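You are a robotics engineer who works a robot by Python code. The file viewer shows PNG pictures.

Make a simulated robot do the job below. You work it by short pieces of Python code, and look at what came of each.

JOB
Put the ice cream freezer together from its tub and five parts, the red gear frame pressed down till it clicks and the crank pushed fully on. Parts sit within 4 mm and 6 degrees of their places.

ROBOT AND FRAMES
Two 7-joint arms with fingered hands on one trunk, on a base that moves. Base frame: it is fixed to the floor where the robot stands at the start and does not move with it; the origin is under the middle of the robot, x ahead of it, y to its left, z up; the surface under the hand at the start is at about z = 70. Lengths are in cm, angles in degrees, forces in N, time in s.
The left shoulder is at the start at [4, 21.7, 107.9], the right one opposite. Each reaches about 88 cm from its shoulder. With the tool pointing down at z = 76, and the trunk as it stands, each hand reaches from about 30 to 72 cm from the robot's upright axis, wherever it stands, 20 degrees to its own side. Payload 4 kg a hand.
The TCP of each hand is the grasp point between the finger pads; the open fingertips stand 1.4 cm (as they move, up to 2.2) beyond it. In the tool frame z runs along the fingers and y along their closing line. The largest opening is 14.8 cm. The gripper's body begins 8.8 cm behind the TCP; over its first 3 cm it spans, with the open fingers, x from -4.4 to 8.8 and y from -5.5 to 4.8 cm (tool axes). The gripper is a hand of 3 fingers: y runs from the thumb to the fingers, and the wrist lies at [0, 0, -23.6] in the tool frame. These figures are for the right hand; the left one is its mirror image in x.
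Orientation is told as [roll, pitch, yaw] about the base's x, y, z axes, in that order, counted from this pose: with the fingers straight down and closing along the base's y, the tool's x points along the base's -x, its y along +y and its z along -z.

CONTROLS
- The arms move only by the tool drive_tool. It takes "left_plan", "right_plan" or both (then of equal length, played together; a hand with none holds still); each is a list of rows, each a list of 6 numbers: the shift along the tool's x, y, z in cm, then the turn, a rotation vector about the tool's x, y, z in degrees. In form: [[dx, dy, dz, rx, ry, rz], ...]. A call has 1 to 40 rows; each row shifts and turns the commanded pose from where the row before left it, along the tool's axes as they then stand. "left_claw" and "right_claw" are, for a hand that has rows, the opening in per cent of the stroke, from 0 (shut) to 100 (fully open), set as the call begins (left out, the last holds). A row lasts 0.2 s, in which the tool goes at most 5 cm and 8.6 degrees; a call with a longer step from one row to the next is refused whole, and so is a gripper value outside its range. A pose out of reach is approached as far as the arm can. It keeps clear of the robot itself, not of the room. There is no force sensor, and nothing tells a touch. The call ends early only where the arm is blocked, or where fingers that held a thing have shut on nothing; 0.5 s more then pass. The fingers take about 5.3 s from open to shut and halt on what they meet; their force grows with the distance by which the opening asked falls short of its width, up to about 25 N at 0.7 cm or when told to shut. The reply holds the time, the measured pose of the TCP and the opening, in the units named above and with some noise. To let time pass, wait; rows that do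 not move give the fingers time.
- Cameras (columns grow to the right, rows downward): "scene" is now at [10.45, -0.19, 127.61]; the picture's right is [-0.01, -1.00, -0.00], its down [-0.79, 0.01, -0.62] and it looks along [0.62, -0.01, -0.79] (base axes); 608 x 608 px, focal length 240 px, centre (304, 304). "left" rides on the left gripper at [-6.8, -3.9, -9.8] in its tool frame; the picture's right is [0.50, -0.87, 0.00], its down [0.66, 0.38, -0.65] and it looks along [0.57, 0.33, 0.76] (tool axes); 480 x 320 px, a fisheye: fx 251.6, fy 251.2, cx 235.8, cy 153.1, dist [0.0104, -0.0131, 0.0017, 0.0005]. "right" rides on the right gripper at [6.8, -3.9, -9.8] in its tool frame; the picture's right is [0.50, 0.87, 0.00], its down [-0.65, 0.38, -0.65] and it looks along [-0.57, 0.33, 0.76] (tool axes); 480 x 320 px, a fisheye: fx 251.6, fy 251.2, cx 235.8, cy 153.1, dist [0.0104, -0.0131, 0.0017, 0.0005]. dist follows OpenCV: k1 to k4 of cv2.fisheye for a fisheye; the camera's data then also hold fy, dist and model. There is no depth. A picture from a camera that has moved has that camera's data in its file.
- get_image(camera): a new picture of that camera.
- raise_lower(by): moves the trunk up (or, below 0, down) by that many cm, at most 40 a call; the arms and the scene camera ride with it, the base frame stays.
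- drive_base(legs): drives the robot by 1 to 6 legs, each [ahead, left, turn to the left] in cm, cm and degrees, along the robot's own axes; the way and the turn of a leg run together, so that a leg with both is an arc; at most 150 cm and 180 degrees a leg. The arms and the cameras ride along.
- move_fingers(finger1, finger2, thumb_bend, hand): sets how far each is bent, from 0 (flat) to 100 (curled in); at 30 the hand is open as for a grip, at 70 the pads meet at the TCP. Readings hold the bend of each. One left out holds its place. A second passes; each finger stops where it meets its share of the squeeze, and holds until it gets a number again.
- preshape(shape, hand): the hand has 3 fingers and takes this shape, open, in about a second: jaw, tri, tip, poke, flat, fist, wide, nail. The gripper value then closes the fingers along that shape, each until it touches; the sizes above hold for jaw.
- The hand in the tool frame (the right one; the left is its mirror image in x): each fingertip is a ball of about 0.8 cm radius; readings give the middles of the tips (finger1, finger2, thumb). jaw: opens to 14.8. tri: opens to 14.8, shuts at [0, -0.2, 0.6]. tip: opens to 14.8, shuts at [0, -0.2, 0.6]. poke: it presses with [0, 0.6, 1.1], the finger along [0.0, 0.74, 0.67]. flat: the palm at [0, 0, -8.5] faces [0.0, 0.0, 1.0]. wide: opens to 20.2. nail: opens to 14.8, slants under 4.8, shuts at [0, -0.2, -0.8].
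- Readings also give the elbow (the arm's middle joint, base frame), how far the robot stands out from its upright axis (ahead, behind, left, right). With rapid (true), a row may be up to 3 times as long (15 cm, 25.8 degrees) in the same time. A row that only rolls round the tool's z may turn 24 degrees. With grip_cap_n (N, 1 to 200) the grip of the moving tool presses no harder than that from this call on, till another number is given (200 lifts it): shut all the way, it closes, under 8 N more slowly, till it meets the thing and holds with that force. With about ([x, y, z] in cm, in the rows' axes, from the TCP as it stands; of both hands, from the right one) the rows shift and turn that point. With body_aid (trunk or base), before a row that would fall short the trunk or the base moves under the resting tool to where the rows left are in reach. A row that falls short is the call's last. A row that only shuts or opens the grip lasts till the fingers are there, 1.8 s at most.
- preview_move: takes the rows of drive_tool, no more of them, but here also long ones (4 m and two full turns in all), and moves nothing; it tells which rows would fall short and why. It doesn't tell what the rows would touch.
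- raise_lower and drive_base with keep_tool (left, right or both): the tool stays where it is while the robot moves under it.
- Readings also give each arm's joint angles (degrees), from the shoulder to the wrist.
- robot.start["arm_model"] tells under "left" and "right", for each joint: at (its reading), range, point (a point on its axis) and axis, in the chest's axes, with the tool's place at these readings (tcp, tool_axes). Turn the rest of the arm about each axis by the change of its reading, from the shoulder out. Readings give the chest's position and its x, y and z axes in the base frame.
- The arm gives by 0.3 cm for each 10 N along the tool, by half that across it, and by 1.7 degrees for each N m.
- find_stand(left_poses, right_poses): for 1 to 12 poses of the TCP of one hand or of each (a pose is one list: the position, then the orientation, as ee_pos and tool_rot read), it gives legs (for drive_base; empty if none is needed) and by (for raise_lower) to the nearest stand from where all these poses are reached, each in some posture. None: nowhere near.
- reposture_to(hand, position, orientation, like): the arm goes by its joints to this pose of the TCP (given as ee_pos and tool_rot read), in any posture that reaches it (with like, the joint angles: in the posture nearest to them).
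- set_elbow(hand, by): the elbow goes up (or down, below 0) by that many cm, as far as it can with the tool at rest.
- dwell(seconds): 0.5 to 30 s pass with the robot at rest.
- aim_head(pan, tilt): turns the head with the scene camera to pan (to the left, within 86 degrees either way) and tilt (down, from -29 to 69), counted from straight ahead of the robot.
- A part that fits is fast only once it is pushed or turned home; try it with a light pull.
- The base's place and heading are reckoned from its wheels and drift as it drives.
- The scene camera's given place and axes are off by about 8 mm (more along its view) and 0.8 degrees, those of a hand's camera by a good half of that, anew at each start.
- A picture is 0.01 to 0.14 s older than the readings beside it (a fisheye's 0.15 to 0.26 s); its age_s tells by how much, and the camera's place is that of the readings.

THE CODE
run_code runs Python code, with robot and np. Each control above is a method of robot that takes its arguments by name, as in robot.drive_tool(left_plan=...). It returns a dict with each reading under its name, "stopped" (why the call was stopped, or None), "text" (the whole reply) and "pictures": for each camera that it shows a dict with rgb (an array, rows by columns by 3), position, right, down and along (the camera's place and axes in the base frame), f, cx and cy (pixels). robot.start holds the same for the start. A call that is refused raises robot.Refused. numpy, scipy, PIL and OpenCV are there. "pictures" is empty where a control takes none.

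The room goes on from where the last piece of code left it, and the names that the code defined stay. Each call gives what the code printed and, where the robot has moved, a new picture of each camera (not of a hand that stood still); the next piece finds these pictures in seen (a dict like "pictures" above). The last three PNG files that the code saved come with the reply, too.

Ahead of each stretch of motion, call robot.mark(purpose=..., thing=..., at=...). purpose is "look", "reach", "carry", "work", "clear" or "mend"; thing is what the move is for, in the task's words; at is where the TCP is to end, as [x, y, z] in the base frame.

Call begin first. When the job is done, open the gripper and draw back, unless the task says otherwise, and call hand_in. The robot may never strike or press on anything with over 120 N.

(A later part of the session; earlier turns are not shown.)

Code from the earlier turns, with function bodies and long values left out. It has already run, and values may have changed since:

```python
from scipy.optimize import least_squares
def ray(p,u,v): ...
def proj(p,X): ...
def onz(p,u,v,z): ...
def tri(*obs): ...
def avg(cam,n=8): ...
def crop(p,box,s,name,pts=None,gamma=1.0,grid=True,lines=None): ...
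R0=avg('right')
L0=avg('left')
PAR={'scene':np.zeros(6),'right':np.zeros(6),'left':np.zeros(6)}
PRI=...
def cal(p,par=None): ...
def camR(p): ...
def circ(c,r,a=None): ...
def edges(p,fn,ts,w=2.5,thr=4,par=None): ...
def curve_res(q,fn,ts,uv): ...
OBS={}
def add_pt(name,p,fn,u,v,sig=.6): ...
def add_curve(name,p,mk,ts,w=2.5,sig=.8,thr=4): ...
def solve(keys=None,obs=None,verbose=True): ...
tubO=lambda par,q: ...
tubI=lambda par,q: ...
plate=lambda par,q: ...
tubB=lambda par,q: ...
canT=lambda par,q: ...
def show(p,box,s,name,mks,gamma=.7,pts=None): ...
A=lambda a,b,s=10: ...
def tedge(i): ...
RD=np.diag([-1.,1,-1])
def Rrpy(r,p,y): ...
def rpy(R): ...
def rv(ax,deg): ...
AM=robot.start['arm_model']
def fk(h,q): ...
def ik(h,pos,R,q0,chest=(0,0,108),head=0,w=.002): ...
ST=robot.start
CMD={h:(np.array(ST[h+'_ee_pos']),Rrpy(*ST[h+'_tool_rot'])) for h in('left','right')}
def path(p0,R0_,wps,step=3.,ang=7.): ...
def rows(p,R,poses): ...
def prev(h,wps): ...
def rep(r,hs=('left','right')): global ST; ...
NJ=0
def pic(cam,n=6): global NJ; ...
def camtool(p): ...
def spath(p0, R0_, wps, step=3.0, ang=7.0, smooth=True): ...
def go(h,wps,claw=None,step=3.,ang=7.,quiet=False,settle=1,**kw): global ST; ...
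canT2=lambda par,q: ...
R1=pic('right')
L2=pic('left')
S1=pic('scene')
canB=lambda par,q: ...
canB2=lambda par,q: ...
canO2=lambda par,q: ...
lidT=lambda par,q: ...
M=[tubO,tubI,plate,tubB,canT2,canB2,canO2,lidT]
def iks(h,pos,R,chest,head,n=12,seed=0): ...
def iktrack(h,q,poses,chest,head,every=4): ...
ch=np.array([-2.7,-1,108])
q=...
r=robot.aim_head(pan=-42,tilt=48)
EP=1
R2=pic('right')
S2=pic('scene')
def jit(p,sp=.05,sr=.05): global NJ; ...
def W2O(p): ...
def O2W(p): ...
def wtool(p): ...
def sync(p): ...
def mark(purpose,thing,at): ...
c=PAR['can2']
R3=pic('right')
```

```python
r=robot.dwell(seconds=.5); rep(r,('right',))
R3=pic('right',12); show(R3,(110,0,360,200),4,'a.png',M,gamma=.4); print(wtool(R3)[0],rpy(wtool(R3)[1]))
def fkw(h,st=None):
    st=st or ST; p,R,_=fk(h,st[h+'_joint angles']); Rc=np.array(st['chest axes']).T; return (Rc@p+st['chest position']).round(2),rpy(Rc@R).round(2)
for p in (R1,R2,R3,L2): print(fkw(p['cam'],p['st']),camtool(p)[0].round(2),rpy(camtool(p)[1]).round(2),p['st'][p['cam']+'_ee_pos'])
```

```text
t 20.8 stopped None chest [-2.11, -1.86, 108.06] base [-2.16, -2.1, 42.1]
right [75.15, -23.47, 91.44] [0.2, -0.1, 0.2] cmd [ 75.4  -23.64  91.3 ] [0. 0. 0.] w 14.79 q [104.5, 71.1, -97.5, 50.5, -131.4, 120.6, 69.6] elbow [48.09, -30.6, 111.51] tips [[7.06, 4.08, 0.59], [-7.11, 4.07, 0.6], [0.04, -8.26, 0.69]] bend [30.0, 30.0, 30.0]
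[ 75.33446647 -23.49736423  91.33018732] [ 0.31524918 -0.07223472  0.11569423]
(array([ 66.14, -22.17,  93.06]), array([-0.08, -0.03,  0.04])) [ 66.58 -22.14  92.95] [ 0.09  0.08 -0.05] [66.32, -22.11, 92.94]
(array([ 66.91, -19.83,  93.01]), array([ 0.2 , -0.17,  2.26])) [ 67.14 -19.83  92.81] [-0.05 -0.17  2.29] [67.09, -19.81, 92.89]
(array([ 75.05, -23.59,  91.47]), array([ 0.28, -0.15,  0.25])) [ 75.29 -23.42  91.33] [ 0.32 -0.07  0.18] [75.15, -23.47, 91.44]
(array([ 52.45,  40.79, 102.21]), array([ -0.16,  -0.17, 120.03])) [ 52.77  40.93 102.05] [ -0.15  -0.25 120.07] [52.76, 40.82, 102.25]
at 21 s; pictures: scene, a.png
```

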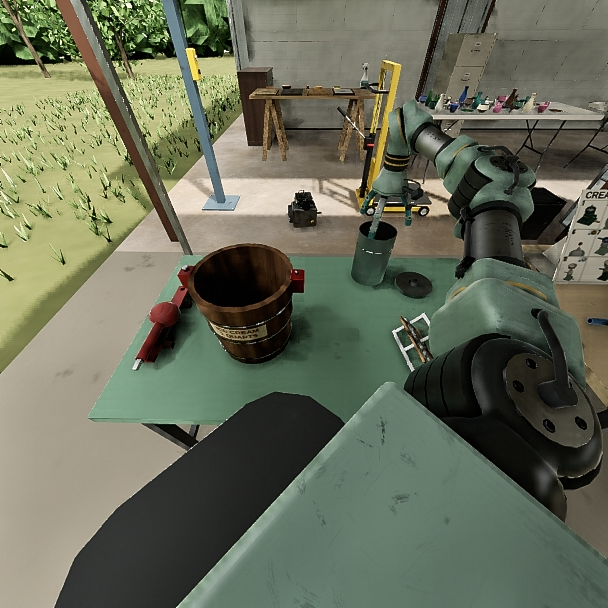

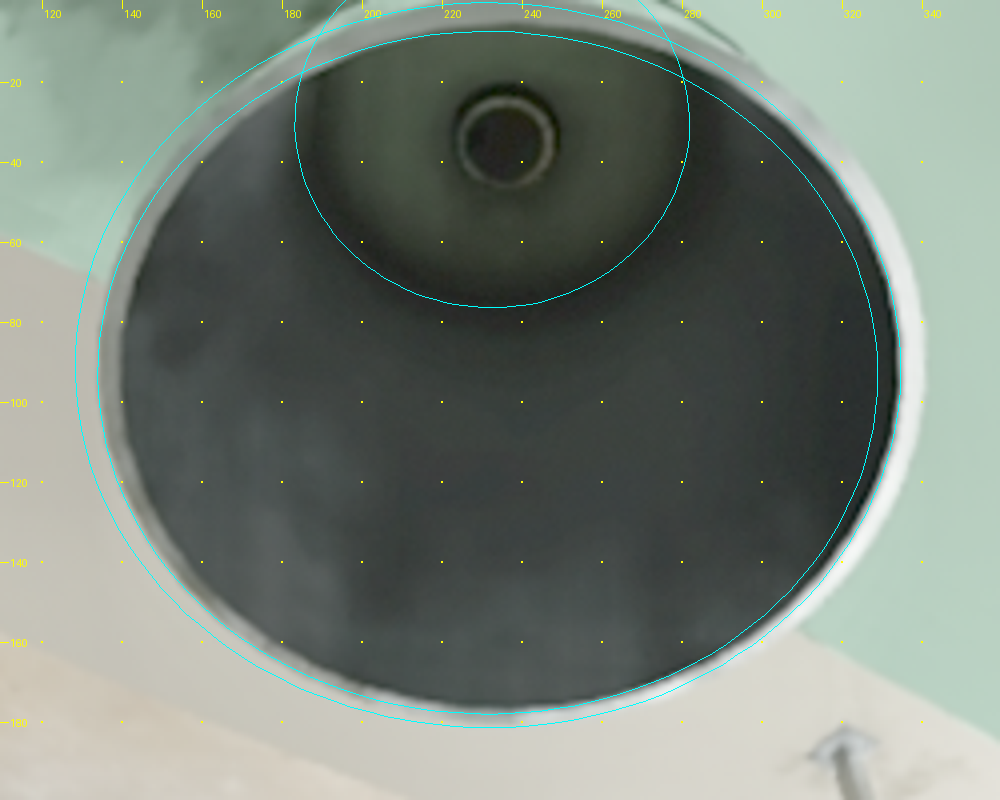

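```python
jit(R3)
for p in (R0,R1,R2,R3,L0,L2): PRI[p['jit']]=(np.zeros(6),np.array([.12]*3+[.12]*3))
PAR[R3['jit']][:3]=[.25,-.25,0]
PAR['sock']=np.array([72.5,1.3])
sock=lambda par,q:(lambda t:circ([*par['can2'],par['sock'][0]],par['sock'][1],t))
add_pt('sockR3',R3,lambda par:[*par['can2'],par['sock'][0]],236,34.8)
for it,w in enumerate((2.5,1.5)):
    add_curve('canT_R3',R3,canT2,A(0,345,15),w); add_curve('canO_R3',R3,canO2,np.r_[A(80,170,15),A(250,290,15)],w); add_curve('tf_R3',R3,tedge(1),np.r_[A(-8,12,4)],w+1)
    solve(verbose=it==1)
for p in (R0,R1,R2,R3): print(PAR[p['jit']].round(2))
def toolcam(h):
    s=1 if h=='right' else -1
    Rct=np.array([[0.5,s*.866,0],[-s*.6553,.378,-.654],[-s*.566,.327,.757]]).T
    p={k:v for k,v in R0.items() if k in('f','fy','cx','cy','dist','model')}; p.update(cam=h,position=np.array([s*6.8,-3.9,-9.8]),right=Rct[:,0],down=Rct[:,1],along=Rct[:,2],ep=-1); return cal(p)
for h,uvs,s in(('right',[(56.5,66),(31,126),(70,55)],1),('left',[(391,86),(403,143),(381,73)],-1)):
    q=toolcam(h); print(proj(q,ST[h+'_fingertips']).round(1))
    for u,v in uvs:
        o,d=ray(q,u,v); print(h,(o+d*(s*.9-o[0])/d[0]).round(2))
crop(S1,(0,120,150,260),6,'a.png',gamma=.7)
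```

```text
scene [-0.04 -0.47 -0.14  0.09 -0.11  0.19] +- [0.19 0.2  0.26 0.1  0.14 0.14]
right [0.08 0.05 0.82 0.14 0.18 0.04] +- [0.18 0.19 0.23 0.12 0.15 0.14]
left [ 0.02 -0.02 -0.5  -0.21 -0.02  0.23] +- [0.13 0.18 0.21 0.13 0.15 0.15]
tub [49.14 13.47 93.52 11.47 10.15] +- [0.11 0.11 0.23 0.05 0.05]
can [ 66.23 -22.04  88.36   5.6 ] +- [0.19 0.19 0.24 0.04]
plate [72.18  4.48] +- [0.35 0.04]
tz [69.93] +- [0.26]
tubb [9.75] +- [0.07]
table [ 24.62  86.48  50.41 -59.45  -1.54] +- [0.16 0.2  0.26 0.34 0.17]
can2 [ 75.22 -23.56] +- [0.2  0.19]
canO [5.93] +- [0.04]
lid [ 70.1 -39.3  70.9   6. ] +- [2. 2. 2. 2.]
ep1 [ 0.07 -0.09 -0.05] +- [0.09 0.15 0.12]
sock [   71.68 -3980.93] +- [0.44 0.  ]
{'pinRscene': 0.77, 'pinRright': 0.81, 'tabFLscene': 1.08, 'holefarscene': 0.7, 'dashWscene': 0.61, 'tn_S2': 0.68}
[ 0.    0.04 -0.04  0.02  0.03 -0.02]
[-0.05 -0.   -0.05 -0.03 -0.    0.05]
[-0.05  0.12  0.05  0.08 -0.   -0.03]
[ 0.14 -0.12 -0.01 -0.06  0.    0.02]
[[388.3  65.7]
 [233.2 227.3]
 [ 77.5  64.1]]
right [ 0.9  -8.22 -1.36]
right [ 0.9  -7.03 -4.58]
right [ 0.9  -8.28 -0.24]
[[ 94.2  73.9]
 [235.  222.1]
 [376.8  74. ]]
left [-0.9  -7.66 -2.03]
left [-0.9  -6.51 -4.96]
left [-0.9  -7.79 -0.88]
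at 21 s; pictures: a.png
```

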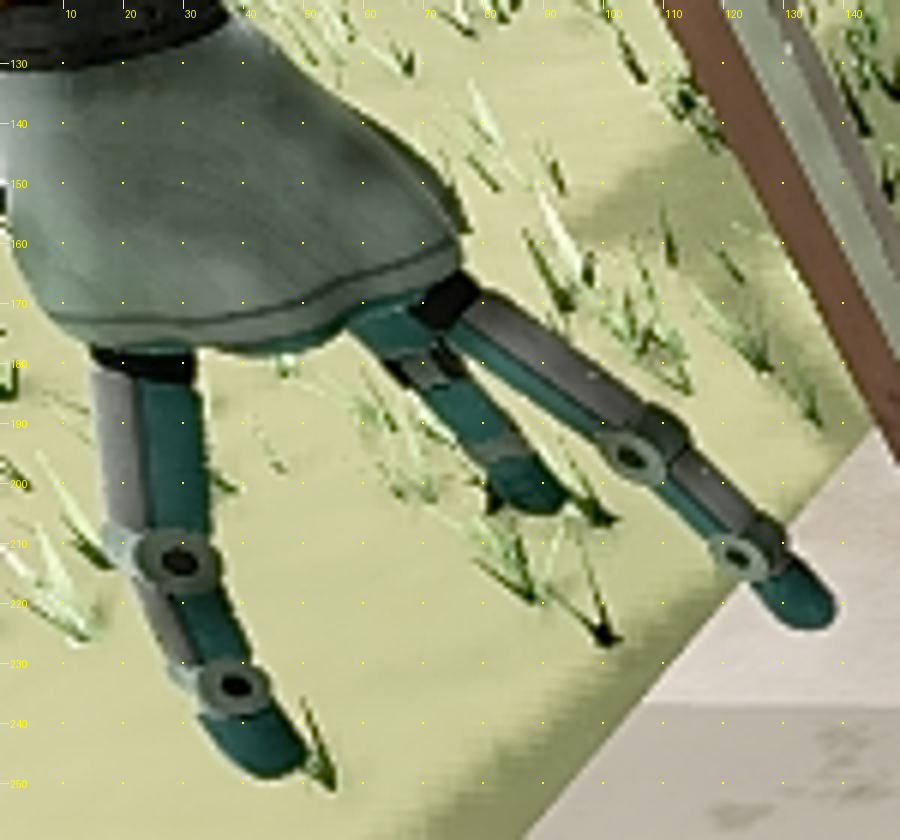

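```python
PAR['sock'][1]=1.3; PRI['sock']=(np.array([72,1.3]),np.array([3,1.]))
def tipsil(h,i,st):
    def mk(par,q):
        c=np.array(st[h+'_fingertips'][i]); o=q['position']; d=c-o; L=np.linalg.norm(d); d=d/L; r=par['tipr'][0]
        e1=np.array([0,0,1.])-d*d[2]; e1/=np.linalg.norm(e1); e2=np.cross(d,e1)
        cc=c-d*r*r/L; rr=r*np.sqrt(1-(r/L)**2)
        return lambda t:cc+rr*(np.cos(np.radians(t))[:,None]*e1+np.sin(np.radians(t))[:,None]*e2)
    return mk
def intool(p):
    h=p['cam']; s=1 if h=='right' else -1
    Rct=np.array([[0.5,s*.866,0],[-s*.6553,.378,-.654],[-s*.566,.327,.757]]).T
    q={k:v for k,v in p.items() if k in('f','fy','cx','cy','dist','model','rgb','f32','cam','st')}; q.update(position=np.array([s*6.8,-3.9,-9.8]),right=Rct[:,0],down=Rct[:,1],along=Rct[:,2],ep=-1); return q
PAR['tipr']=np.array([.83]); PRI['tipr']=(np.array([.83]),np.array([.05]))
R3t=intool(R3); L2t=intool(L2)
show(R3t,(0,0,480,320),2,'a.png',[tipsil('right',i,R3['st']) for i in range(3)])
show(L2t,(0,0,480,320),2,'b.png',[tipsil('left',i,L2['st']) for i in range(3)])
c=CMD['right'][0][:2]+(PAR['can2']-wtool(R3)[0][:2]-PAR[R3['jit']][:2]); print(c)
go('right',[([*c,86.5],None)],step=2.5,settle=0)
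def grip(h,val,n=1,**kw):
    global ST
    r=robot.drive_tool(**{h+'_plan':[[0]*6]*n,h+'_claw':val},**kw); rep(r,(h,)); return r
grip('right',0,2)
R4=pic('right')
```

```text
[ 75.14917668 -23.49919182]
t 21.6 stopped None chest [-2.1, -1.86, 108.06] base [-2.16, -2.1, 42.1]
right [75.22, -23.24, 86.63] [0.2, 0.0, 0.2] cmd [ 75.15 -23.5   86.5 ] [0. 0. 0.] w 14.79 q [95.8, 72.1, -94.2, 52.4, -125.8, 112.1, 75.5] elbow [48.06, -30.97, 109.0] tips [[7.06, 4.08, 0.59], [-7.11, 4.07, 0.6], [0.04, -8.26, 0.69]] bend [30.0, 30.0, 30.0]
t 24.0 stopped None chest [-2.11, -1.87, 108.06] base [-2.16, -2.1, 42.1]
right [75.22, -23.26, 86.62] [0.3, -0.1, 0.1] cmd [ 75.15 -23.5   86.5 ] [0. 0. 0.] w 10.91 q [95.7, 72.2, -94.2, 52.5, -125.7, 112.0, 75.5] elbow [48.21, -31.27, 109.31] tips [[5.42, 3.12, 0.63], [-5.44, 3.11, 0.62], [-0.07, -6.28, 0.61]] bend [40.0, 41.0, 41.0]
at 24 s; pictures: scene, right, a.png, b.png
```

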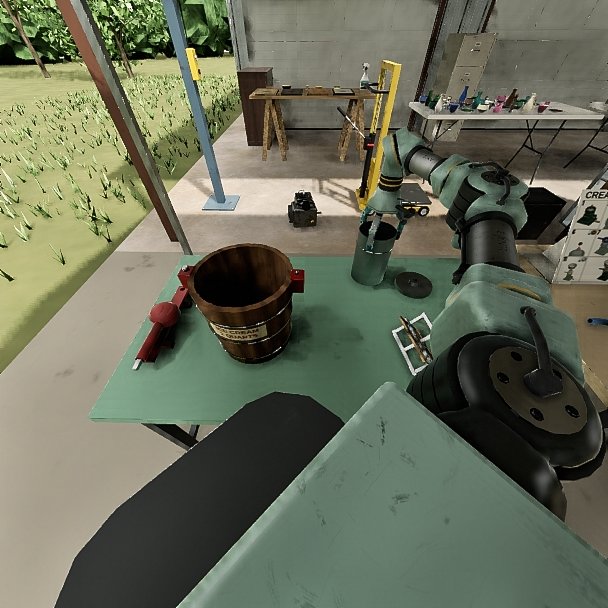

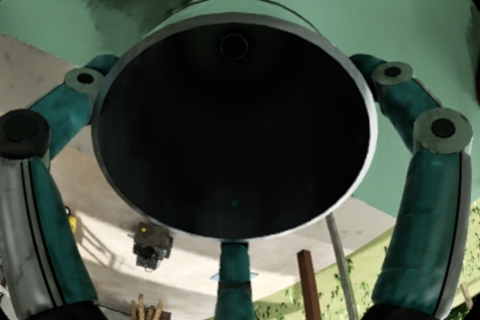

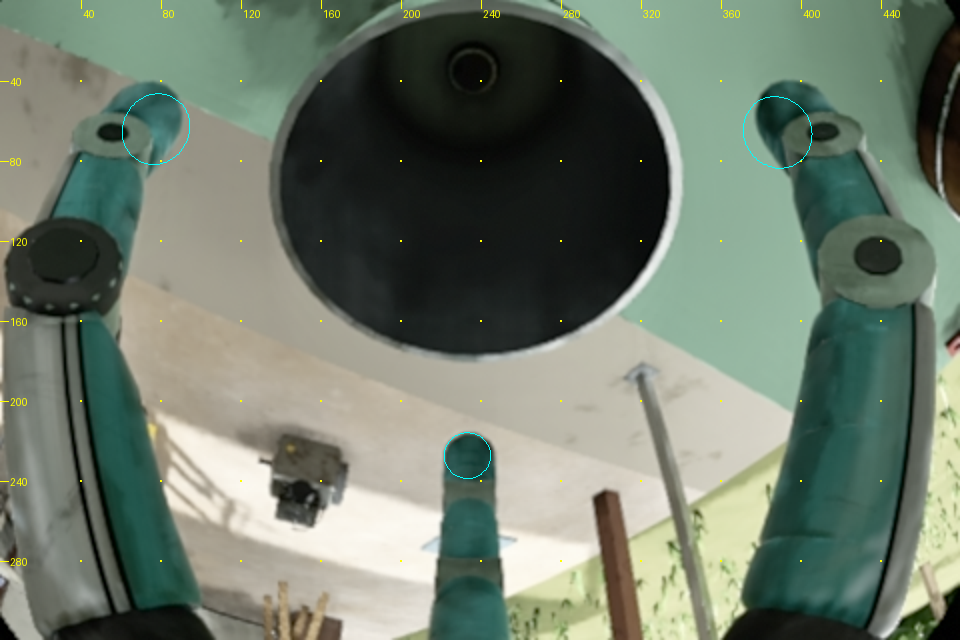

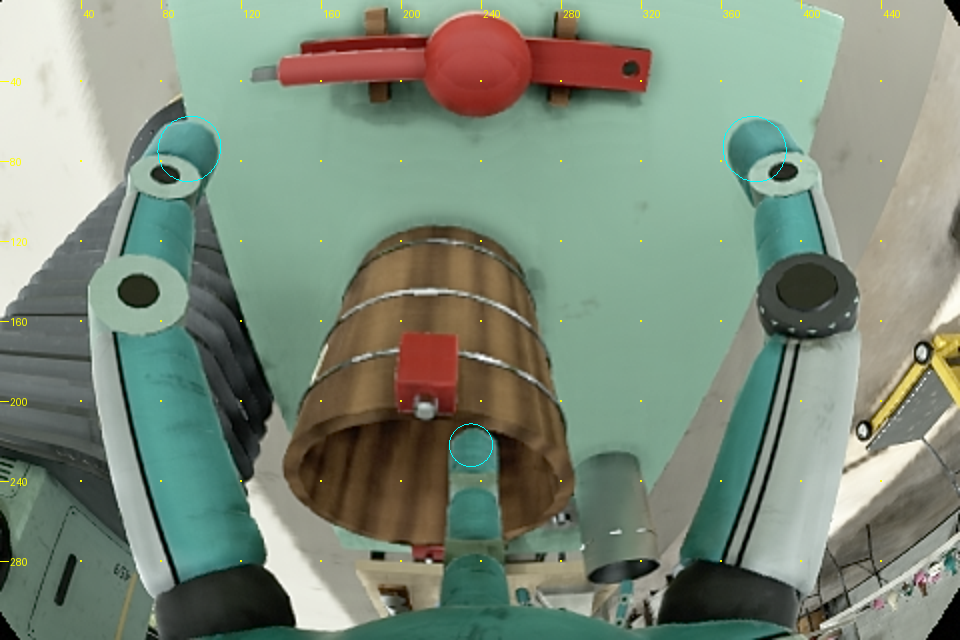

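```python
mark('carry','can',[49.1,13.5,88.7])
go('right',[([74.5,-23,92],None,2.5),([61.5,-9,113.5],None)],step=3.5)
R5=pic('right'); S3=pic('scene')
print(np.abs(R5['f32']-R4['f32'])[30:220,110:360].mean())
PRI['right']=(np.zeros(6),np.array([.3,.3,.7,.3,.3,.3]));PRI['left']=PRI['right']
PAR['right'][2]=1.25
for it,w in enumerate((3.5,1.5)):
    for h,pt,rg in(('right',R3t,0),('left',L2t,0)):
        for i in range(3): add_curve('tip%s%d'%(h,i),pt,tipsil(h,i,pt['st']),A(-80,80,20),w,sig=1.5)
    solve(verbose=it==1)
show(R3t,(0,0,480,320),2,'a.png',[tipsil('right',i,R3['st']) for i in range(3)])
crop(R5,(0,0,480,320),2,'b.png',gamma=.5)
```

```text
t 27.2 stopped None chest [-2.17, -1.81, 107.88] base [-2.16, -2.1, 42.1]
right [61.57, -8.88, 113.59] [0.2, 0.0, 0.2] cmd [ 61.5  -9.  113.5] [0. 0. 0.] w 10.89 q [144.8, 57.9, -120.0, 74.5, -131.7, 151.9, 82.2] elbow [45.2, -28.0, 124.76] tips [[5.42, 3.12, 0.63], [-5.44, 3.11, 0.62], [-0.07, -6.28, 0.61]] bend [40.0, 41.0, 41.0]
5.173726
scene [-0.03 -0.48  0.28  0.09 -0.19  0.11] +- [0.16 0.15 0.14 0.1  0.12 0.11]
right [0.01 0.13 1.32 0.15 0.24 0.  ] +- [0.04 0.05 0.06 0.12 0.13 0.1 ]
left [-0.02 -0.19 -0.31 -0.19  0.02  0.21] +- [0.04 0.05 0.06 0.12 0.12 0.11]
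tub [49.3  13.51 93.26 11.45 10.13] +- [0.08 0.09 0.1  0.04 0.04]
can [ 66.45 -21.9   88.08   5.59] +- [0.13 0.1  0.11 0.03]
plate [71.91  4.47] +- [0.26 0.04]
tz [69.67] +- [0.14]
tubb [9.72] +- [0.06]
table [ 24.83  86.66  50.37 -59.36  -1.45] +- [0.11 0.14 0.22 0.24 0.12]
can2 [ 75.47 -23.41] +- [0.12 0.09]
canO [5.92] +- [0.04]
lid [ 70.1 -39.3  70.9   6. ] +- [2. 2. 2. 2.]
ep1 [ 0.   -0.12 -0.04] +- [0.09 0.15 0.12]
sock [71.45  1.3 ] +- [0.38 1.  ]
tipr [0.84] +- [0.02]
{'pinRscene': 0.78, 'pinRright': 0.63, 'lugRfarright': 0.74, 'tabFLscene': 1.1, 'holefarscene': 0.73, 'tn_S2': 0.61}
at 27 s; pictures: scene, right, a.png, b.png
```

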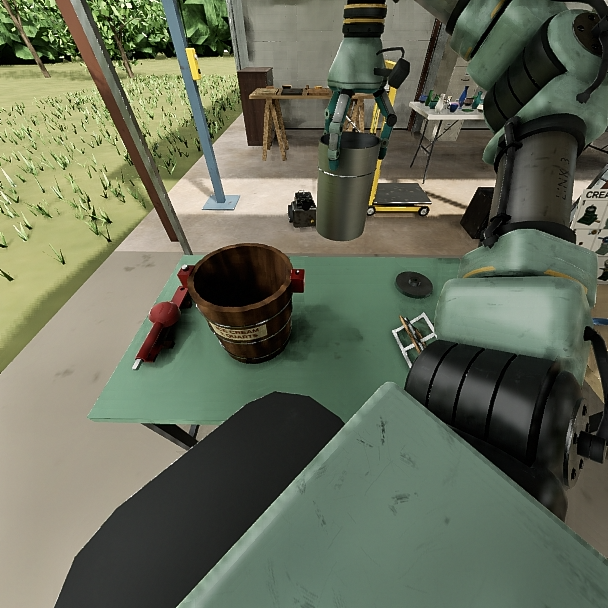

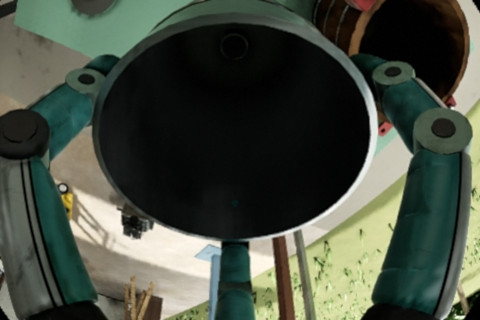

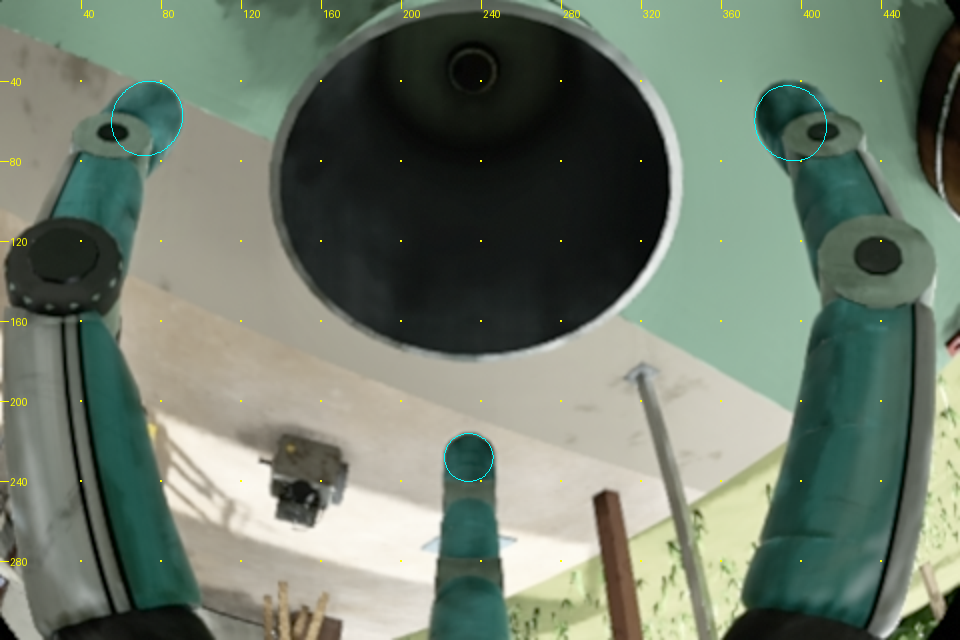

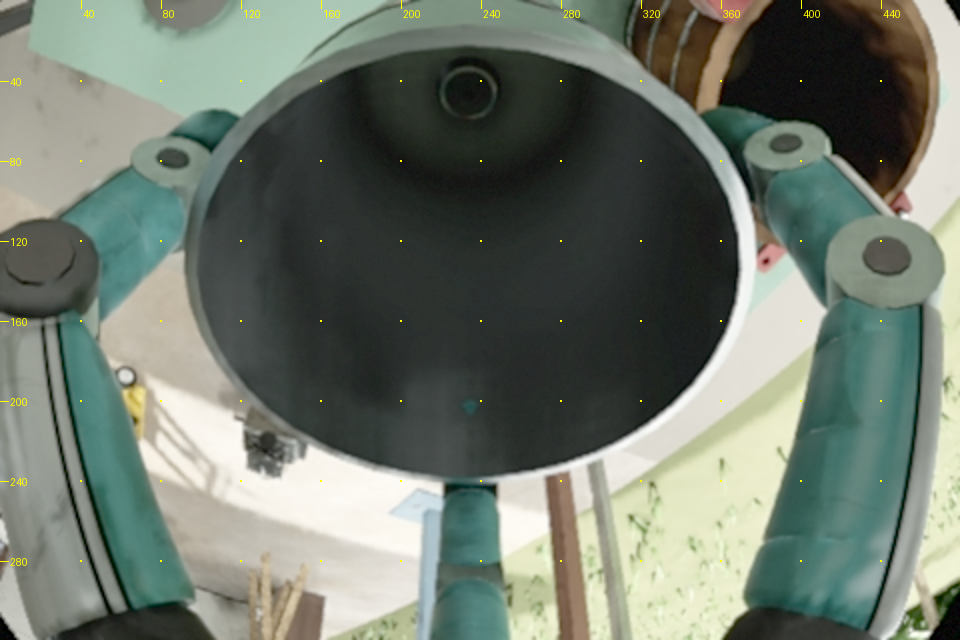

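```python
c=PAR['tub'][:2]+[-.05,0]
go('right',[([*c,113.5],None),([*c,92],None)],step=3.5)
R6=pic('right',10); S4=pic('scene')
R6t=intool(R6)
PAR['held']=np.array([0,0,-1.5,0,0,15.]) # rim centre, socket centre in tool frame
heldI=lambda par,q:(lambda t:circ(par['held'][:3],par['can'][3],t))
heldO=lambda par,q:(lambda t:circ(par['held'][:3],par['canO'][0],t))
heldS=lambda par,q:(lambda t:circ([*par['held'][3:5],par['held'][2]+par['can'][2]-par['sock'][0]],par['sock'][1],t))
show(R6t,(0,0,480,320),2,'a.png',[heldI,heldO,heldS],gamma=.5)
show(R6,(0,0,480,320),2,'b.png',[tubO,tubI],gamma=.5,pts=[[*PAR['tub'][:2],z] for z in(72,76.8,93.3)])
print(wtool(R6)[0],rpy(wtool(R6)[1]))
```

```text
t 30.9 stopped None chest [-2.24, -1.7, 107.9] base [-2.16, -2.1, 42.1]
right [48.7, 13.59, 92.1] [0.2, -0.1, 0.2] cmd [49.25 13.51 92.  ] [0. 0. 0.] w 10.88 q [94.6, 44.4, -81.9, 104.3, -127.6, 124.1, 149.1] elbow [51.9, -13.99, 110.59] tips [[5.42, 3.12, 0.63], [-5.44, 3.11, 0.62], [-0.07, -6.28, 0.61]] bend [41.0, 41.0, 41.0]
[48.89091716 13.4950828  92.10601785] [ 0.1613944  -0.12613081  0.17414189]
at 31 s; pictures: scene, right, a.png, b.png
```

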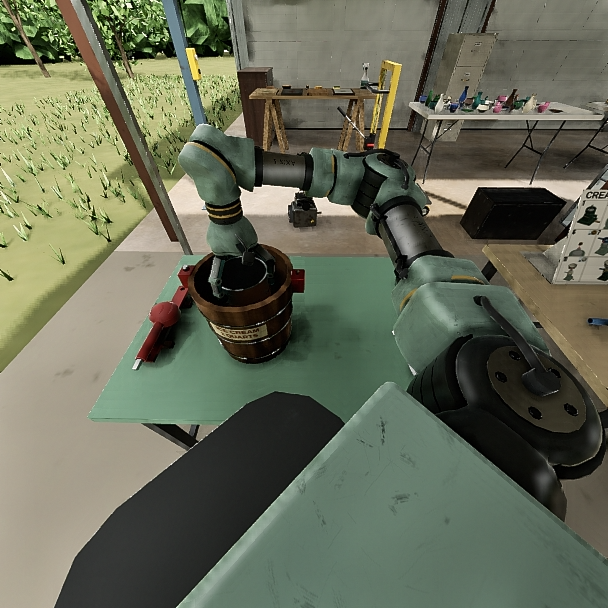

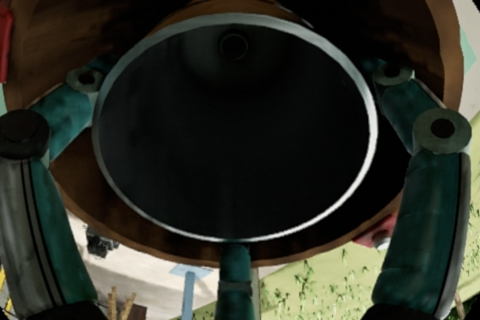

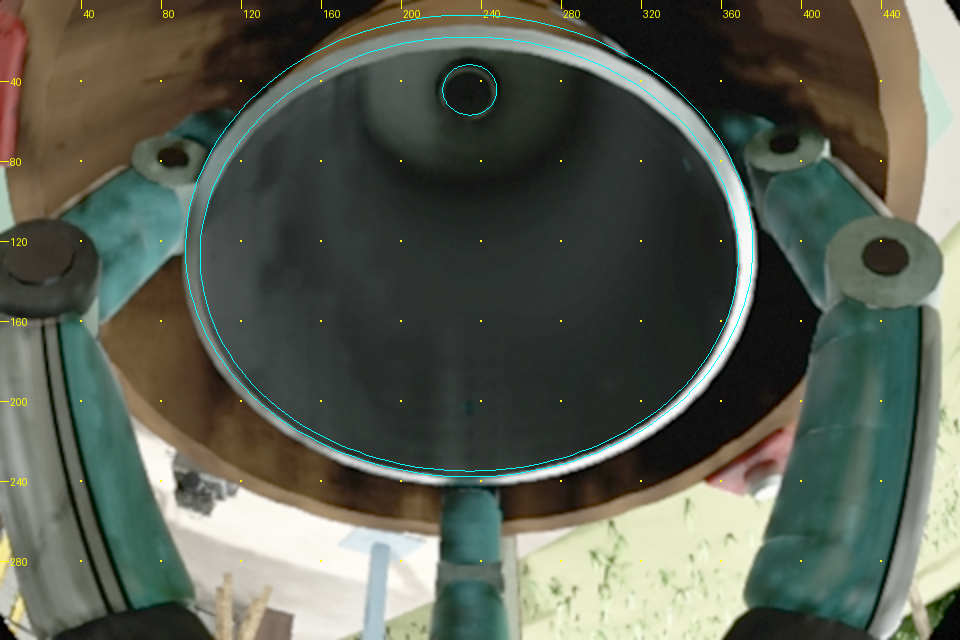

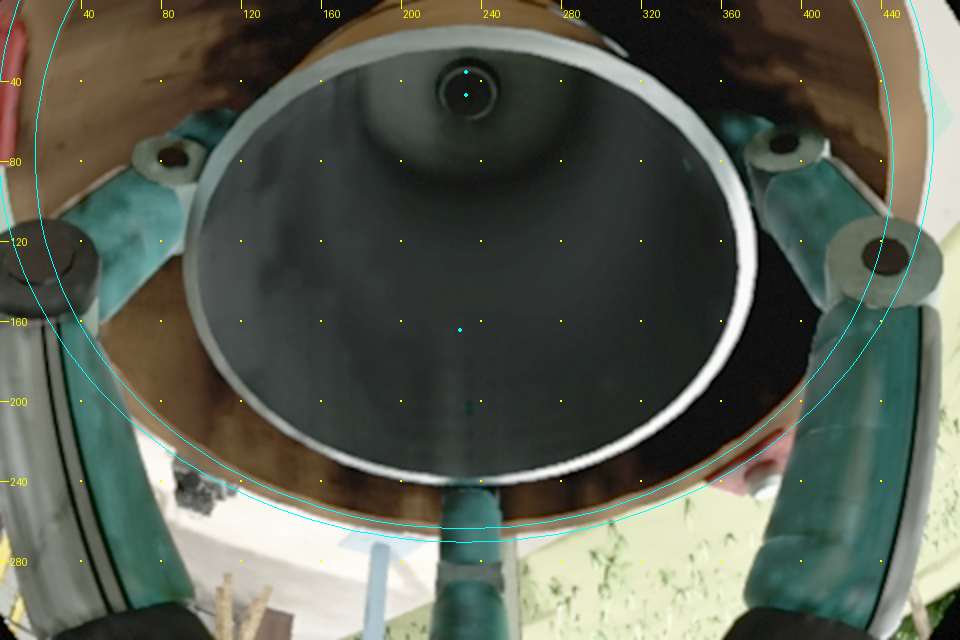

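```python
jit(R6,.15,.12); PAR[R6['jit']][:3]=[0,0,.35]; jit(S4)
PAR['held'][:3]=[-.1,.05,-1.65]; PAR['sock'][1]=1.35
add_pt('heldS',R6t,lambda par:[*par['held'][3:5],par['held'][2]+par['can'][2]-par['sock'][0]],234,45.6)
PRI['held']=(np.array([0,0,-1.5,0,0,15.]),np.array([.1,.1,.15,.3,.3,1]))
for it,w in enumerate((4,2,1.5)):
    add_curve('tubO_R6',R6,tubO,np.r_[A(-20,20,5),A(40,70,5),A(135,165,5)],w); add_curve('tubI_R6',R6,tubI,np.r_[A(-15,20,5),A(40,80,5),A(135,165,5)],min(w,2),thr=2)
    add_curve('heldI',R6t,heldI,A(0,345,15),w);add_curve('heldO',R6t,heldO,A(0,345,15),w)
    add_curve('tubO_S4',S4,tubO,np.r_[A(-70,-40),A(50,70)],1.5); add_curve('tubI_S4',S4,tubI,A(70,240),1.5); add_curve('tubB_S4',S4,tubB,A(150,240),1.5)
    solve(verbose=it==2)
print(PAR[R6['jit']].round(2))
def jtool(p):
    q=cal(p); qt=cal(intool(p)); R=q['Rc']@qt['Rc'].T; return q['position']-R@qt['position'],R
t,R=jtool(R6); print('tool',t,rpy(R)); hs=[*PAR['held'][3:5],PAR['held'][2]+PAR['can'][2]-PAR['sock'][0]]
print('rim',t+R@PAR['held'][:3],'sock',t+R@hs,'tub',PAR['tub'])
show(R6t,(0,0,480,320),2,'a.png',[heldI,heldO,heldS],gamma=.5)
show(R6,(0,0,480,320),2,'b.png',[tubO,tubI],gamma=.5,pts=[[*PAR['tub'][:2],z] for z in(72,76.8,93.3)])
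show(S4,(170,210,320,370),6,'c.png',[tubO,tubI,lambda par,q:(lambda a:circ(t+R@PAR['held'][:3],PAR['canO'][0],a))],gamma=.5)
```

```text
scene [-0.04 -0.43  0.3   0.09 -0.18  0.11] +- [0.16 0.14 0.13 0.1  0.12 0.1 ]
right [-0.    0.1   1.33  0.12  0.28  0.  ] +- [0.04 0.05 0.05 0.1  0.12 0.1 ]
left [-0.02 -0.2  -0.29 -0.19  0.02  0.22] +- [0.04 0.05 0.06 0.12 0.12 0.11]
tub [49.29 13.51 93.22 11.45 10.13] +- [0.08 0.08 0.09 0.04 0.03]
can [ 66.44 -21.9   88.04   5.59] +- [0.13 0.1  0.1  0.03]
plate [71.85  4.48] +- [0.26 0.04]
tz [69.64] +- [0.13]
tubb [9.72] +- [0.06]
table [ 24.82  86.65  50.37 -59.35  -1.45] +- [0.11 0.13 0.21 0.23 0.12]
can2 [ 75.46 -23.42] +- [0.11 0.08]
canO [5.92] +- [0.03]
lid [ 70.1 -39.3  70.9   6. ] +- [2. 2. 2. 2.]
ep1 [ 0.   -0.11 -0.04] +- [0.08 0.14 0.12]
sock [71.43  1.3 ] +- [0.35 1.  ]
tipr [0.85] +- [0.02]
held [-0.1   0.04 -1.67 -0.04 -0.02 15.  ] +- [0.04 0.03 0.07 0.1  0.08 1.  ]
{'pinRscene': 0.77, 'pinRright': 0.64, 'lugRfarright': 0.73, 'tabFLscene': 1.12, 'holefarscene': 0.75, 'tipright0': 0.62}
[ 0.01  0.02  0.15 -0.   -0.02  0.  ]
tool [48.89713502 13.51379221 92.26249618] [ 0.15727632 -0.14782107  0.17079083]
rim [48.99421608 13.55161891 93.93008113] sock [48.98008308 13.53942823 77.31849547] tub [49.28517685 13.51347294 93.21716376 11.44625461 10.13489837]
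at 31 s; pictures: a.png, b.png, c.png
```

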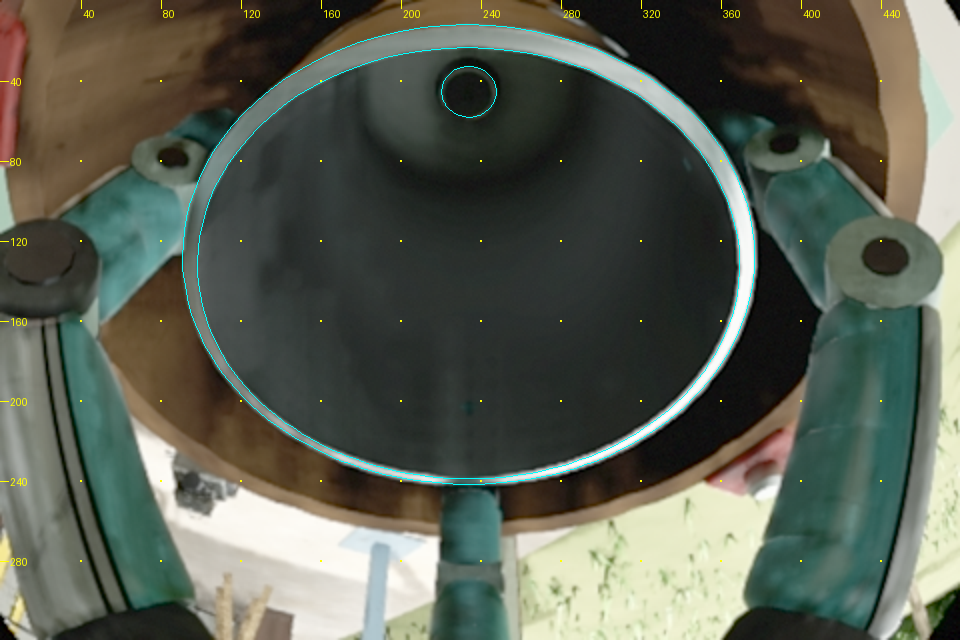

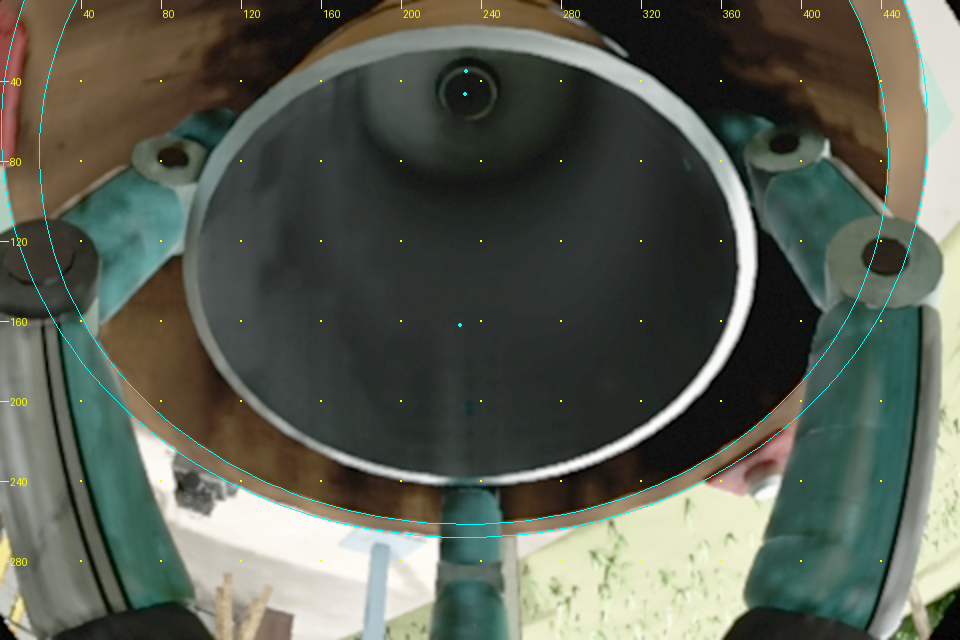

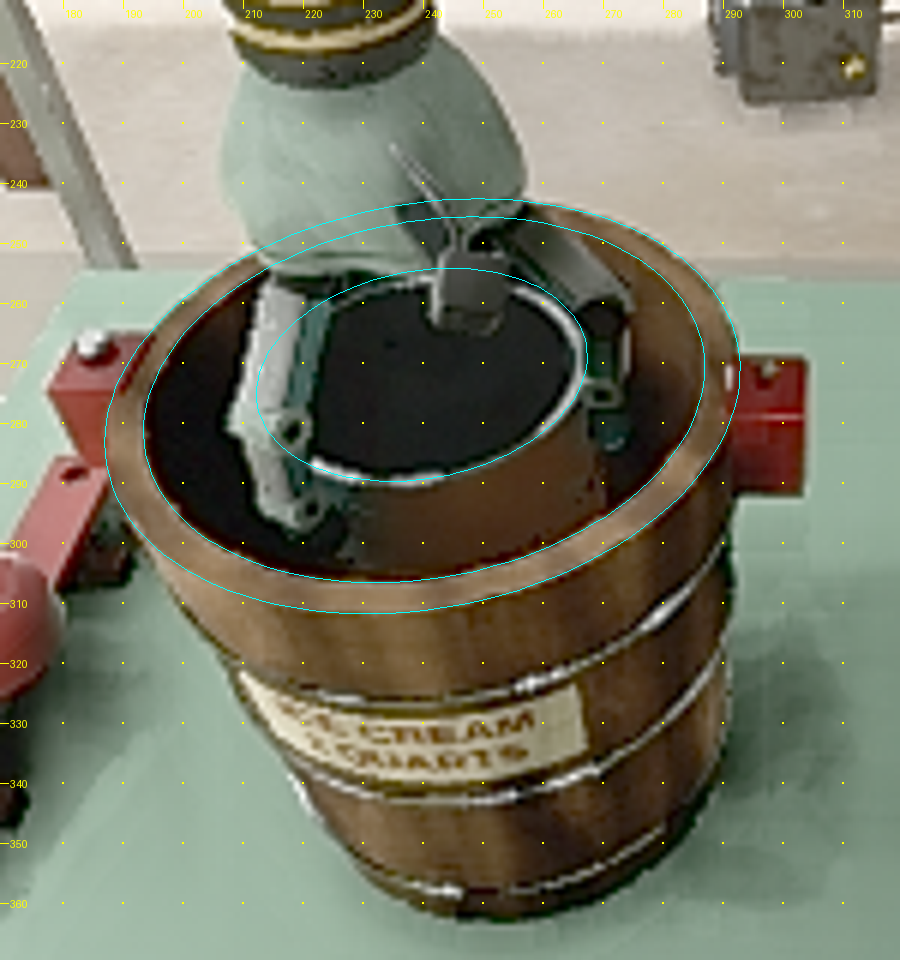

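```python
c=CMD['right'][0][:2]+[.3,-.03]
go('right',[([*c,90.3],None,1.7),([*c,88.2],None,.8)])
def relfit(p,tag,arcsO,arcsI,w0=4):
    jit(p,.25,.12)
    for it,w in enumerate((w0,2,1.5)):
        add_curve('tubO_'+tag,p,tubO,arcsO,w); add_curve('tubI_'+tag,p,tubI,arcsI,min(w,2),thr=2)
        solve([p['jit']],[n for n in('tubO_'+tag,'tubI_'+tag) if n in OBS],verbose=False)
    print('jit',PAR[p['jit']].round(2))
def fitcirc(p,c0,r,arcs,ws=(4,2,1.5),free=(0,1,2),thr=3):
    x=np.array([*c0,r],float); q=cal(p); fr=list(free)
    for w in ws:
        uv,tt=edges(p,lambda t:circ(x[:3],x[3],t),arcs,w,thr)
        def f(y):
            z=x.copy(); z[fr]=y; return curve_res(q,lambda t:circ(z[:3],z[3],t),tt,uv)
        s=least_squares(f,x[fr],loss='cauchy',f_scale=.5); x[fr]=s.x
    return x.round(3),round(float(np.median(abs(s.fun))),2)
R7=pic('right',10)
relfit(R7,'R7',np.r_[A(-20,20,5),A(40,70,5),A(135,165,5)],np.r_[A(-15,20,5),A(40,80,5),A(135,165,5)])
t,R=jtool(R7); print(t,rpy(R)); x,e=fitcirc(R7,t+R@PAR['held'][:3],PAR['can'][3],A(0,345,15)); print('rim',x,e,'in tool',R.T@(x[:3]-t))
show(R7,(0,0,480,320),2,'b.png',[tubO,tubI,lambda par,q:(lambda a:circ(x[:3],x[3],a))],gamma=.5,pts=[[*PAR['tub'][:2],z] for z in(x[2]-16.6,)])
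```

```text
t 32.3 stopped None chest [-2.3, -1.78, 107.92] base [-2.16, -2.11, 42.1]
right [49.24, 13.67, 88.73] [0.3, -0.1, 0.2] cmd [49.55 13.48 88.2 ] [0. 0. 0.] w 10.88 q [90.2, 44.9, -82.0, 104.5, -129.3, 120.5, 150.4] elbow [51.4, -13.94, 108.52] tips [[5.42, 3.12, 0.63], [-5.44, 3.11, 0.62], [-0.07, -6.28, 0.61]] bend [41.0, 41.0, 41.0]
jit [-0.03  0.   -0.22 -0.    0.01  0.  ]
[49.26893427 13.43826778 88.58739319] [ 0.34742387 -0.12652691  0.22290813]
rim [49.351 13.449 90.275  5.587] 0.09 in tool [-0.08583342  0.02064461 -1.68732722]
at 32 s; pictures: scene, right, b.png
```

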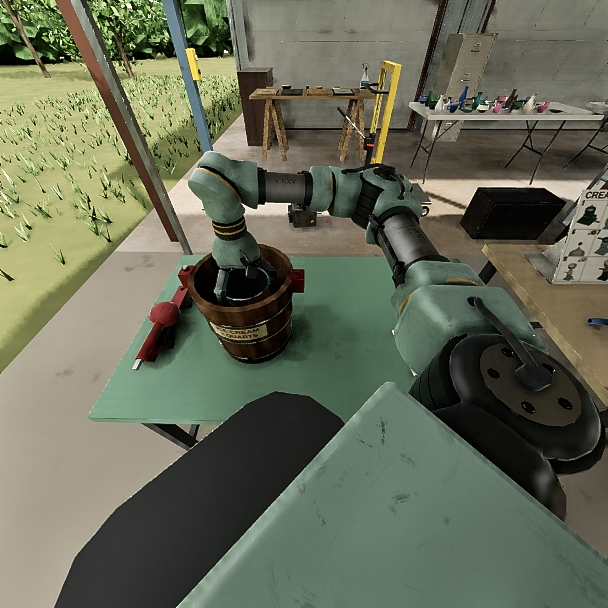

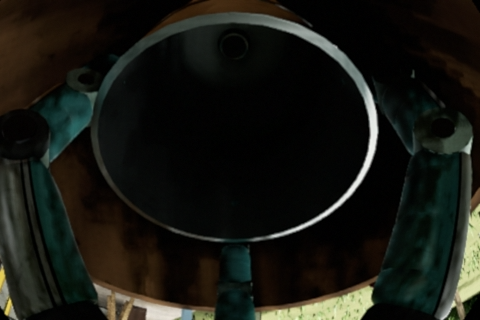

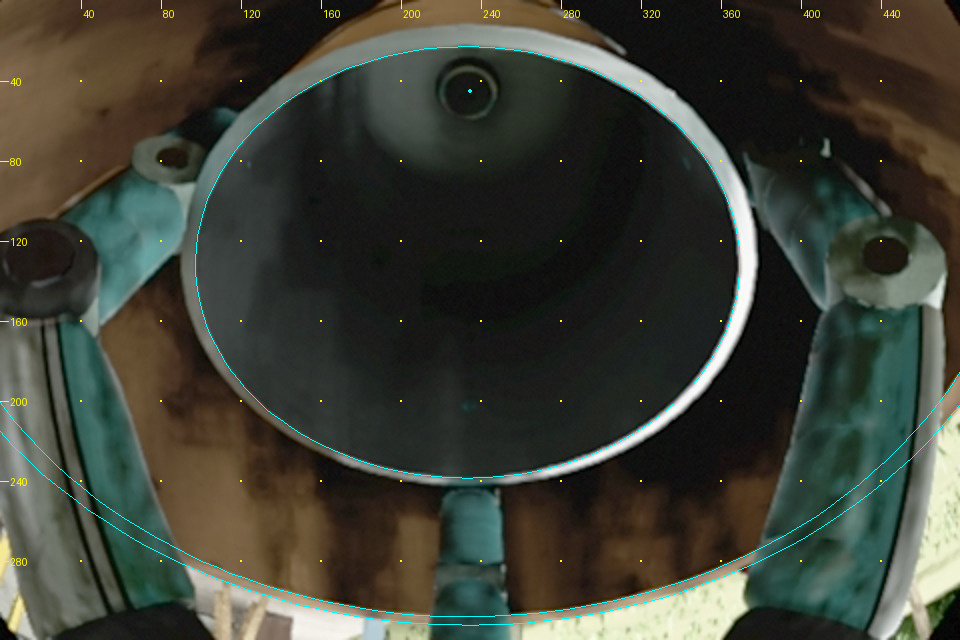

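```python
c=CMD['right'][0][:2]
mark('clear','can',[*c,99])
go('right',[([*c,88.6],None)],claw=90,settle=3,quiet=True)
go('right',[([*c,99],None)])
R8=pic('right',10); S5=pic('scene')
relfit(R8,'R8',np.r_[A(-20,70,5),A(100,130,5),A(-60,-40,5)],np.r_[A(-60,130,5)])
x,e=fitcirc(R8,[49.3,13.5,90.27],PAR['can'][3],A(0,345,15)); print('rim',x,e)
show(R8,(0,0,480,320),2,'b.png',[tubO,tubI,lambda par,q:(lambda a:circ(x[:3],x[3],a))],gamma=.5,pts=[[*PAR['tub'][:2],z] for z in(x[2]-16.6,)])
for k in PAR:
    if k.startswith('p_'): print(k,PAR[k].round(2))
def dashgrasp(top,az,al=45,roll=20,s=2.5):
    Rz=rv([0,0,1],az); R=Rz@rv([1,0,0],roll)@rv([0,1,0],-(90-al))@RD
    return np.array(top)+Rz[:,0]*s-R@[0,-.5,-.5],R
pg,Rg=dashgrasp([30.7,-32.9,73.2],7.3); print(pg,rpy(Rg),pg-23.6*Rg[:,2])
Rup=rv([0,0,1],-55.6)@rv(rv([0,0,1],7.3)[:,1],90)@Rg; print(rpy(Rup),-23.6*Rup[:,2])
for dz in (0,12,22):
    print('trunk',dz); ch=np.array(ST['chest position'])+[0,0,dz]
    q=iktrack('right',np.array(ST['right_joint angles']),path(*CMD['right'],[([46,-12,97],None),([36,-36,86],Rg),(pg,Rg)],5,12),ch,42.1,every=3)
```

```text
t 35.8 stopped None chest [-2.28, -1.74, 107.91] base [-2.16, -2.1, 42.1]
right [49.31, 13.69, 99.22] [0.2, -0.1, 0.3] cmd [49.55 13.48 99.  ] [0. 0. 0.] w 13.4 q [104.2, 42.6, -83.4, 98.5, -124.9, 131.1, 142.0] elbow [50.83, -13.25, 115.16] tips [[6.41, 3.74, 0.68], [-6.38, 3.74, 0.63], [-0.05, -7.51, 0.62]] bend [34.0, 34.0, 34.0]
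jit [-0.02  0.05 -0.44  0.01  0.    0.  ]
rim [48.965 13.341 90.644  5.587] 0.32
p_pinR [48.63  1.17 94.39]
p_pinL [50.1  25.97 94.26]
p_lugRnear [46.88 -0.26 93.37]
p_lugRfar [50.13 -0.46 93.53]
p_lugLnear [48.22 27.23 93.57]
p_tabFL [86.84 47.52 70.32]
p_tabNL [26.03 49.73 69.2 ]
p_dashtop [ 30.98 -32.5   73.99]
p_holefar [65.63 40.06 72.11]
p_shaftend [35.77 40.78 74.42]
p_lidhole [ 69.98 -38.67  71.98]
p_dashA [ 50.75 -33.31  77.26]
p_dashB [ 37.07 -35.45  76.94]
p_dashC [ 36.03 -28.73  70.32]
p_dashW [ 49.86 -26.63  76.93]
p_dashW2 [ 36.07 -28.66  77.21]
p_dashbot [ 52.1  -29.88  73.3 ]
p_crankEl [ 59.24 -46.74  70.88]
[ 33.45535796 -31.95143417  73.03877856] [ 27.23631348 -41.64114327 -11.58172123] [ 17.62812707 -39.73312642  88.72010594]
[  0.   45.  -68.3] [  6.17023037 -15.50510423  16.68772004]
trunk 0
0 [49.   9.2 98.7] [ 104.   50.  -83.  106. -124.  132.  142.] 0.0 [ 51. -18. 115.]
3 [47.2 -3.5 97.7] [ 107.   70.  -83.  123. -122.  134.  138.] 0.0 [ 48. -30. 113.]
6 [ 44.3 -16.   95.2] [ 113.   96.  -84.  141. -126.  136.  127.] 0.0 [ 39. -43. 108.]
7 [ 42.7 -20.   93.3] [ 115.  110.  -83.  142. -128.  132.  116.] 2.66 [ 32. -48. 104.]
8 [ 41.  -24.   91.5] [ 114.  128.  -81.  142. -125.  121.  104.] 4.37 [ 22. -50. 100.]
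9 [ 39.3 -28.   89.7] [ 134.  145.  -80.  142. -140.  140.   73.] 4.15 [ 16. -46.  88.]
10 [ 37.7 -32.   87.8] [ 143.  145.  -74.  142. -158.  162.   52.] 5.62 [ 18. -44.  86.]
11 [ 36. -36.  86.] [ 144.  145.  -68.  140. -157.  162.   49.] 10.21 [ 18. -44.  86.]
12 [ 35.2 -34.7  81.7] [ 144.  145.  -76.  142. -161.  162.   51.] 13.46 [ 18. -44.  85.]
13 [ 34.3 -33.3  77.4] [ 144.  145.  -83.  142. -162.  159.   54.] 16.68 [ 18. -44.  85.]
14 [ 33.5 -32.   73. ] [  73.  145. -145.  136.  -63.  -19.   69.] 2.77 [  9. -51. 114.]
trunk 12
0 [49.   9.2 98.7] [  88.   52.  -82.  111. -129.  118.  152.] 0.0 [ 51. -18. 119.]
3 [47.2 -3.5 97.7] [  89.   73.  -85.  128. -126.  113.  150.] 0.0 [ 48. -31. 120.]
6 [ 44.3 -16.   95.2] [  86.  101.  -91.  142. -129.   99.  144.] 1.08 [ 37. -45. 120.]
7 [ 42.7 -20.   93.3] [  84.  115.  -97.  142. -129.   81.  139.] 3.54 [ 29. -49. 121.]
8 [ 41.  -24.   91.5] [  68.  128. -104.  142. -132.   46.  146.] 4.12 [ 22. -51. 127.]
9 [ 39.3 -28.   89.7] [  69.  137. -121.  142. -156.   27.  161.] 2.52 [ 15. -51. 127.]
10 [ 37.7 -32.   87.8] [  75.  145. -130.  138. -162.   17.  160.] 1.73 [  9. -51. 125.]
11 [ 36. -36.  86.] [  72.  145. -145.  129.  -89.  -21.   97.] 0.25 [  9. -51. 126.]
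12 [ 35.2 -34.7  81.7] [  79.  145. -145.  127.  -78.  -11.   81.] 3.04 [  9. -51. 123.]
13 [ 34.3 -33.3  77.4] [  86.  145. -145.  124.  -22.   -4.   21.] 6.01 [  8. -51. 120.]
14 [ 33.5 -32.   73. ] [  92.  145. -145.  121. -127.    9.  118.] 9.14 [  9. -51. 117.]
trunk 22
0 [49.   9.2 98.7] [  75.   51.  -84.  110. -134.  107.  156.] 0.0 [ 51. -19. 124.]
3 [47.2 -3.5 97.7] [  66.   71.  -79.  126. -135.  102.  155.] 0.0 [ 48. -31. 125.]
6 [ 44.3 -16.   95.2] [  54.   96.  -87.  140. -143.   75.  164.] 0.0 [ 39. -43. 130.]
7 [ 42.7 -20.   93.3] [  71.  105. -116.  142. -158.   63.  170.] 0.77 [ 34. -46. 131.]
8 [ 41.  -24.   91.5] [ 108.  134. -141.  142. -162.   69.  137.] 0.32 [ 17. -51. 120.]
9 [ 39.3 -28.   89.7] [ 102.  145. -143.  137. -162.   46.  136.] 0.04 [  9. -51. 122.]
10 [ 37.7 -32.   87.8] [  93.  145. -145.  127. -162.   18.  149.] 2.07 [  9. -51. 126.]
11 [ 36. -36.  86.] [  89.  145. -145.  118. -162.   -1.  159.] 5.38 [  8. -51. 128.]
12 [ 35.2 -34.7  81.7] [  95.  145. -145.  114.  -87.    9.   78.] 8.5 [  9. -51. 125.]
13 [ 34.3 -33.3  77.4] [ 100.  145. -145.  110.  -92.   18.   77.] 11.76 [  9. -51. 122.]
14 [ 33.5 -32.   73. ] [ 106.  145. -145.  106.  -94.   26.   73.] 15.12 [ 10. -50. 120.]
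at 36 s; pictures: scene, right, b.png
```

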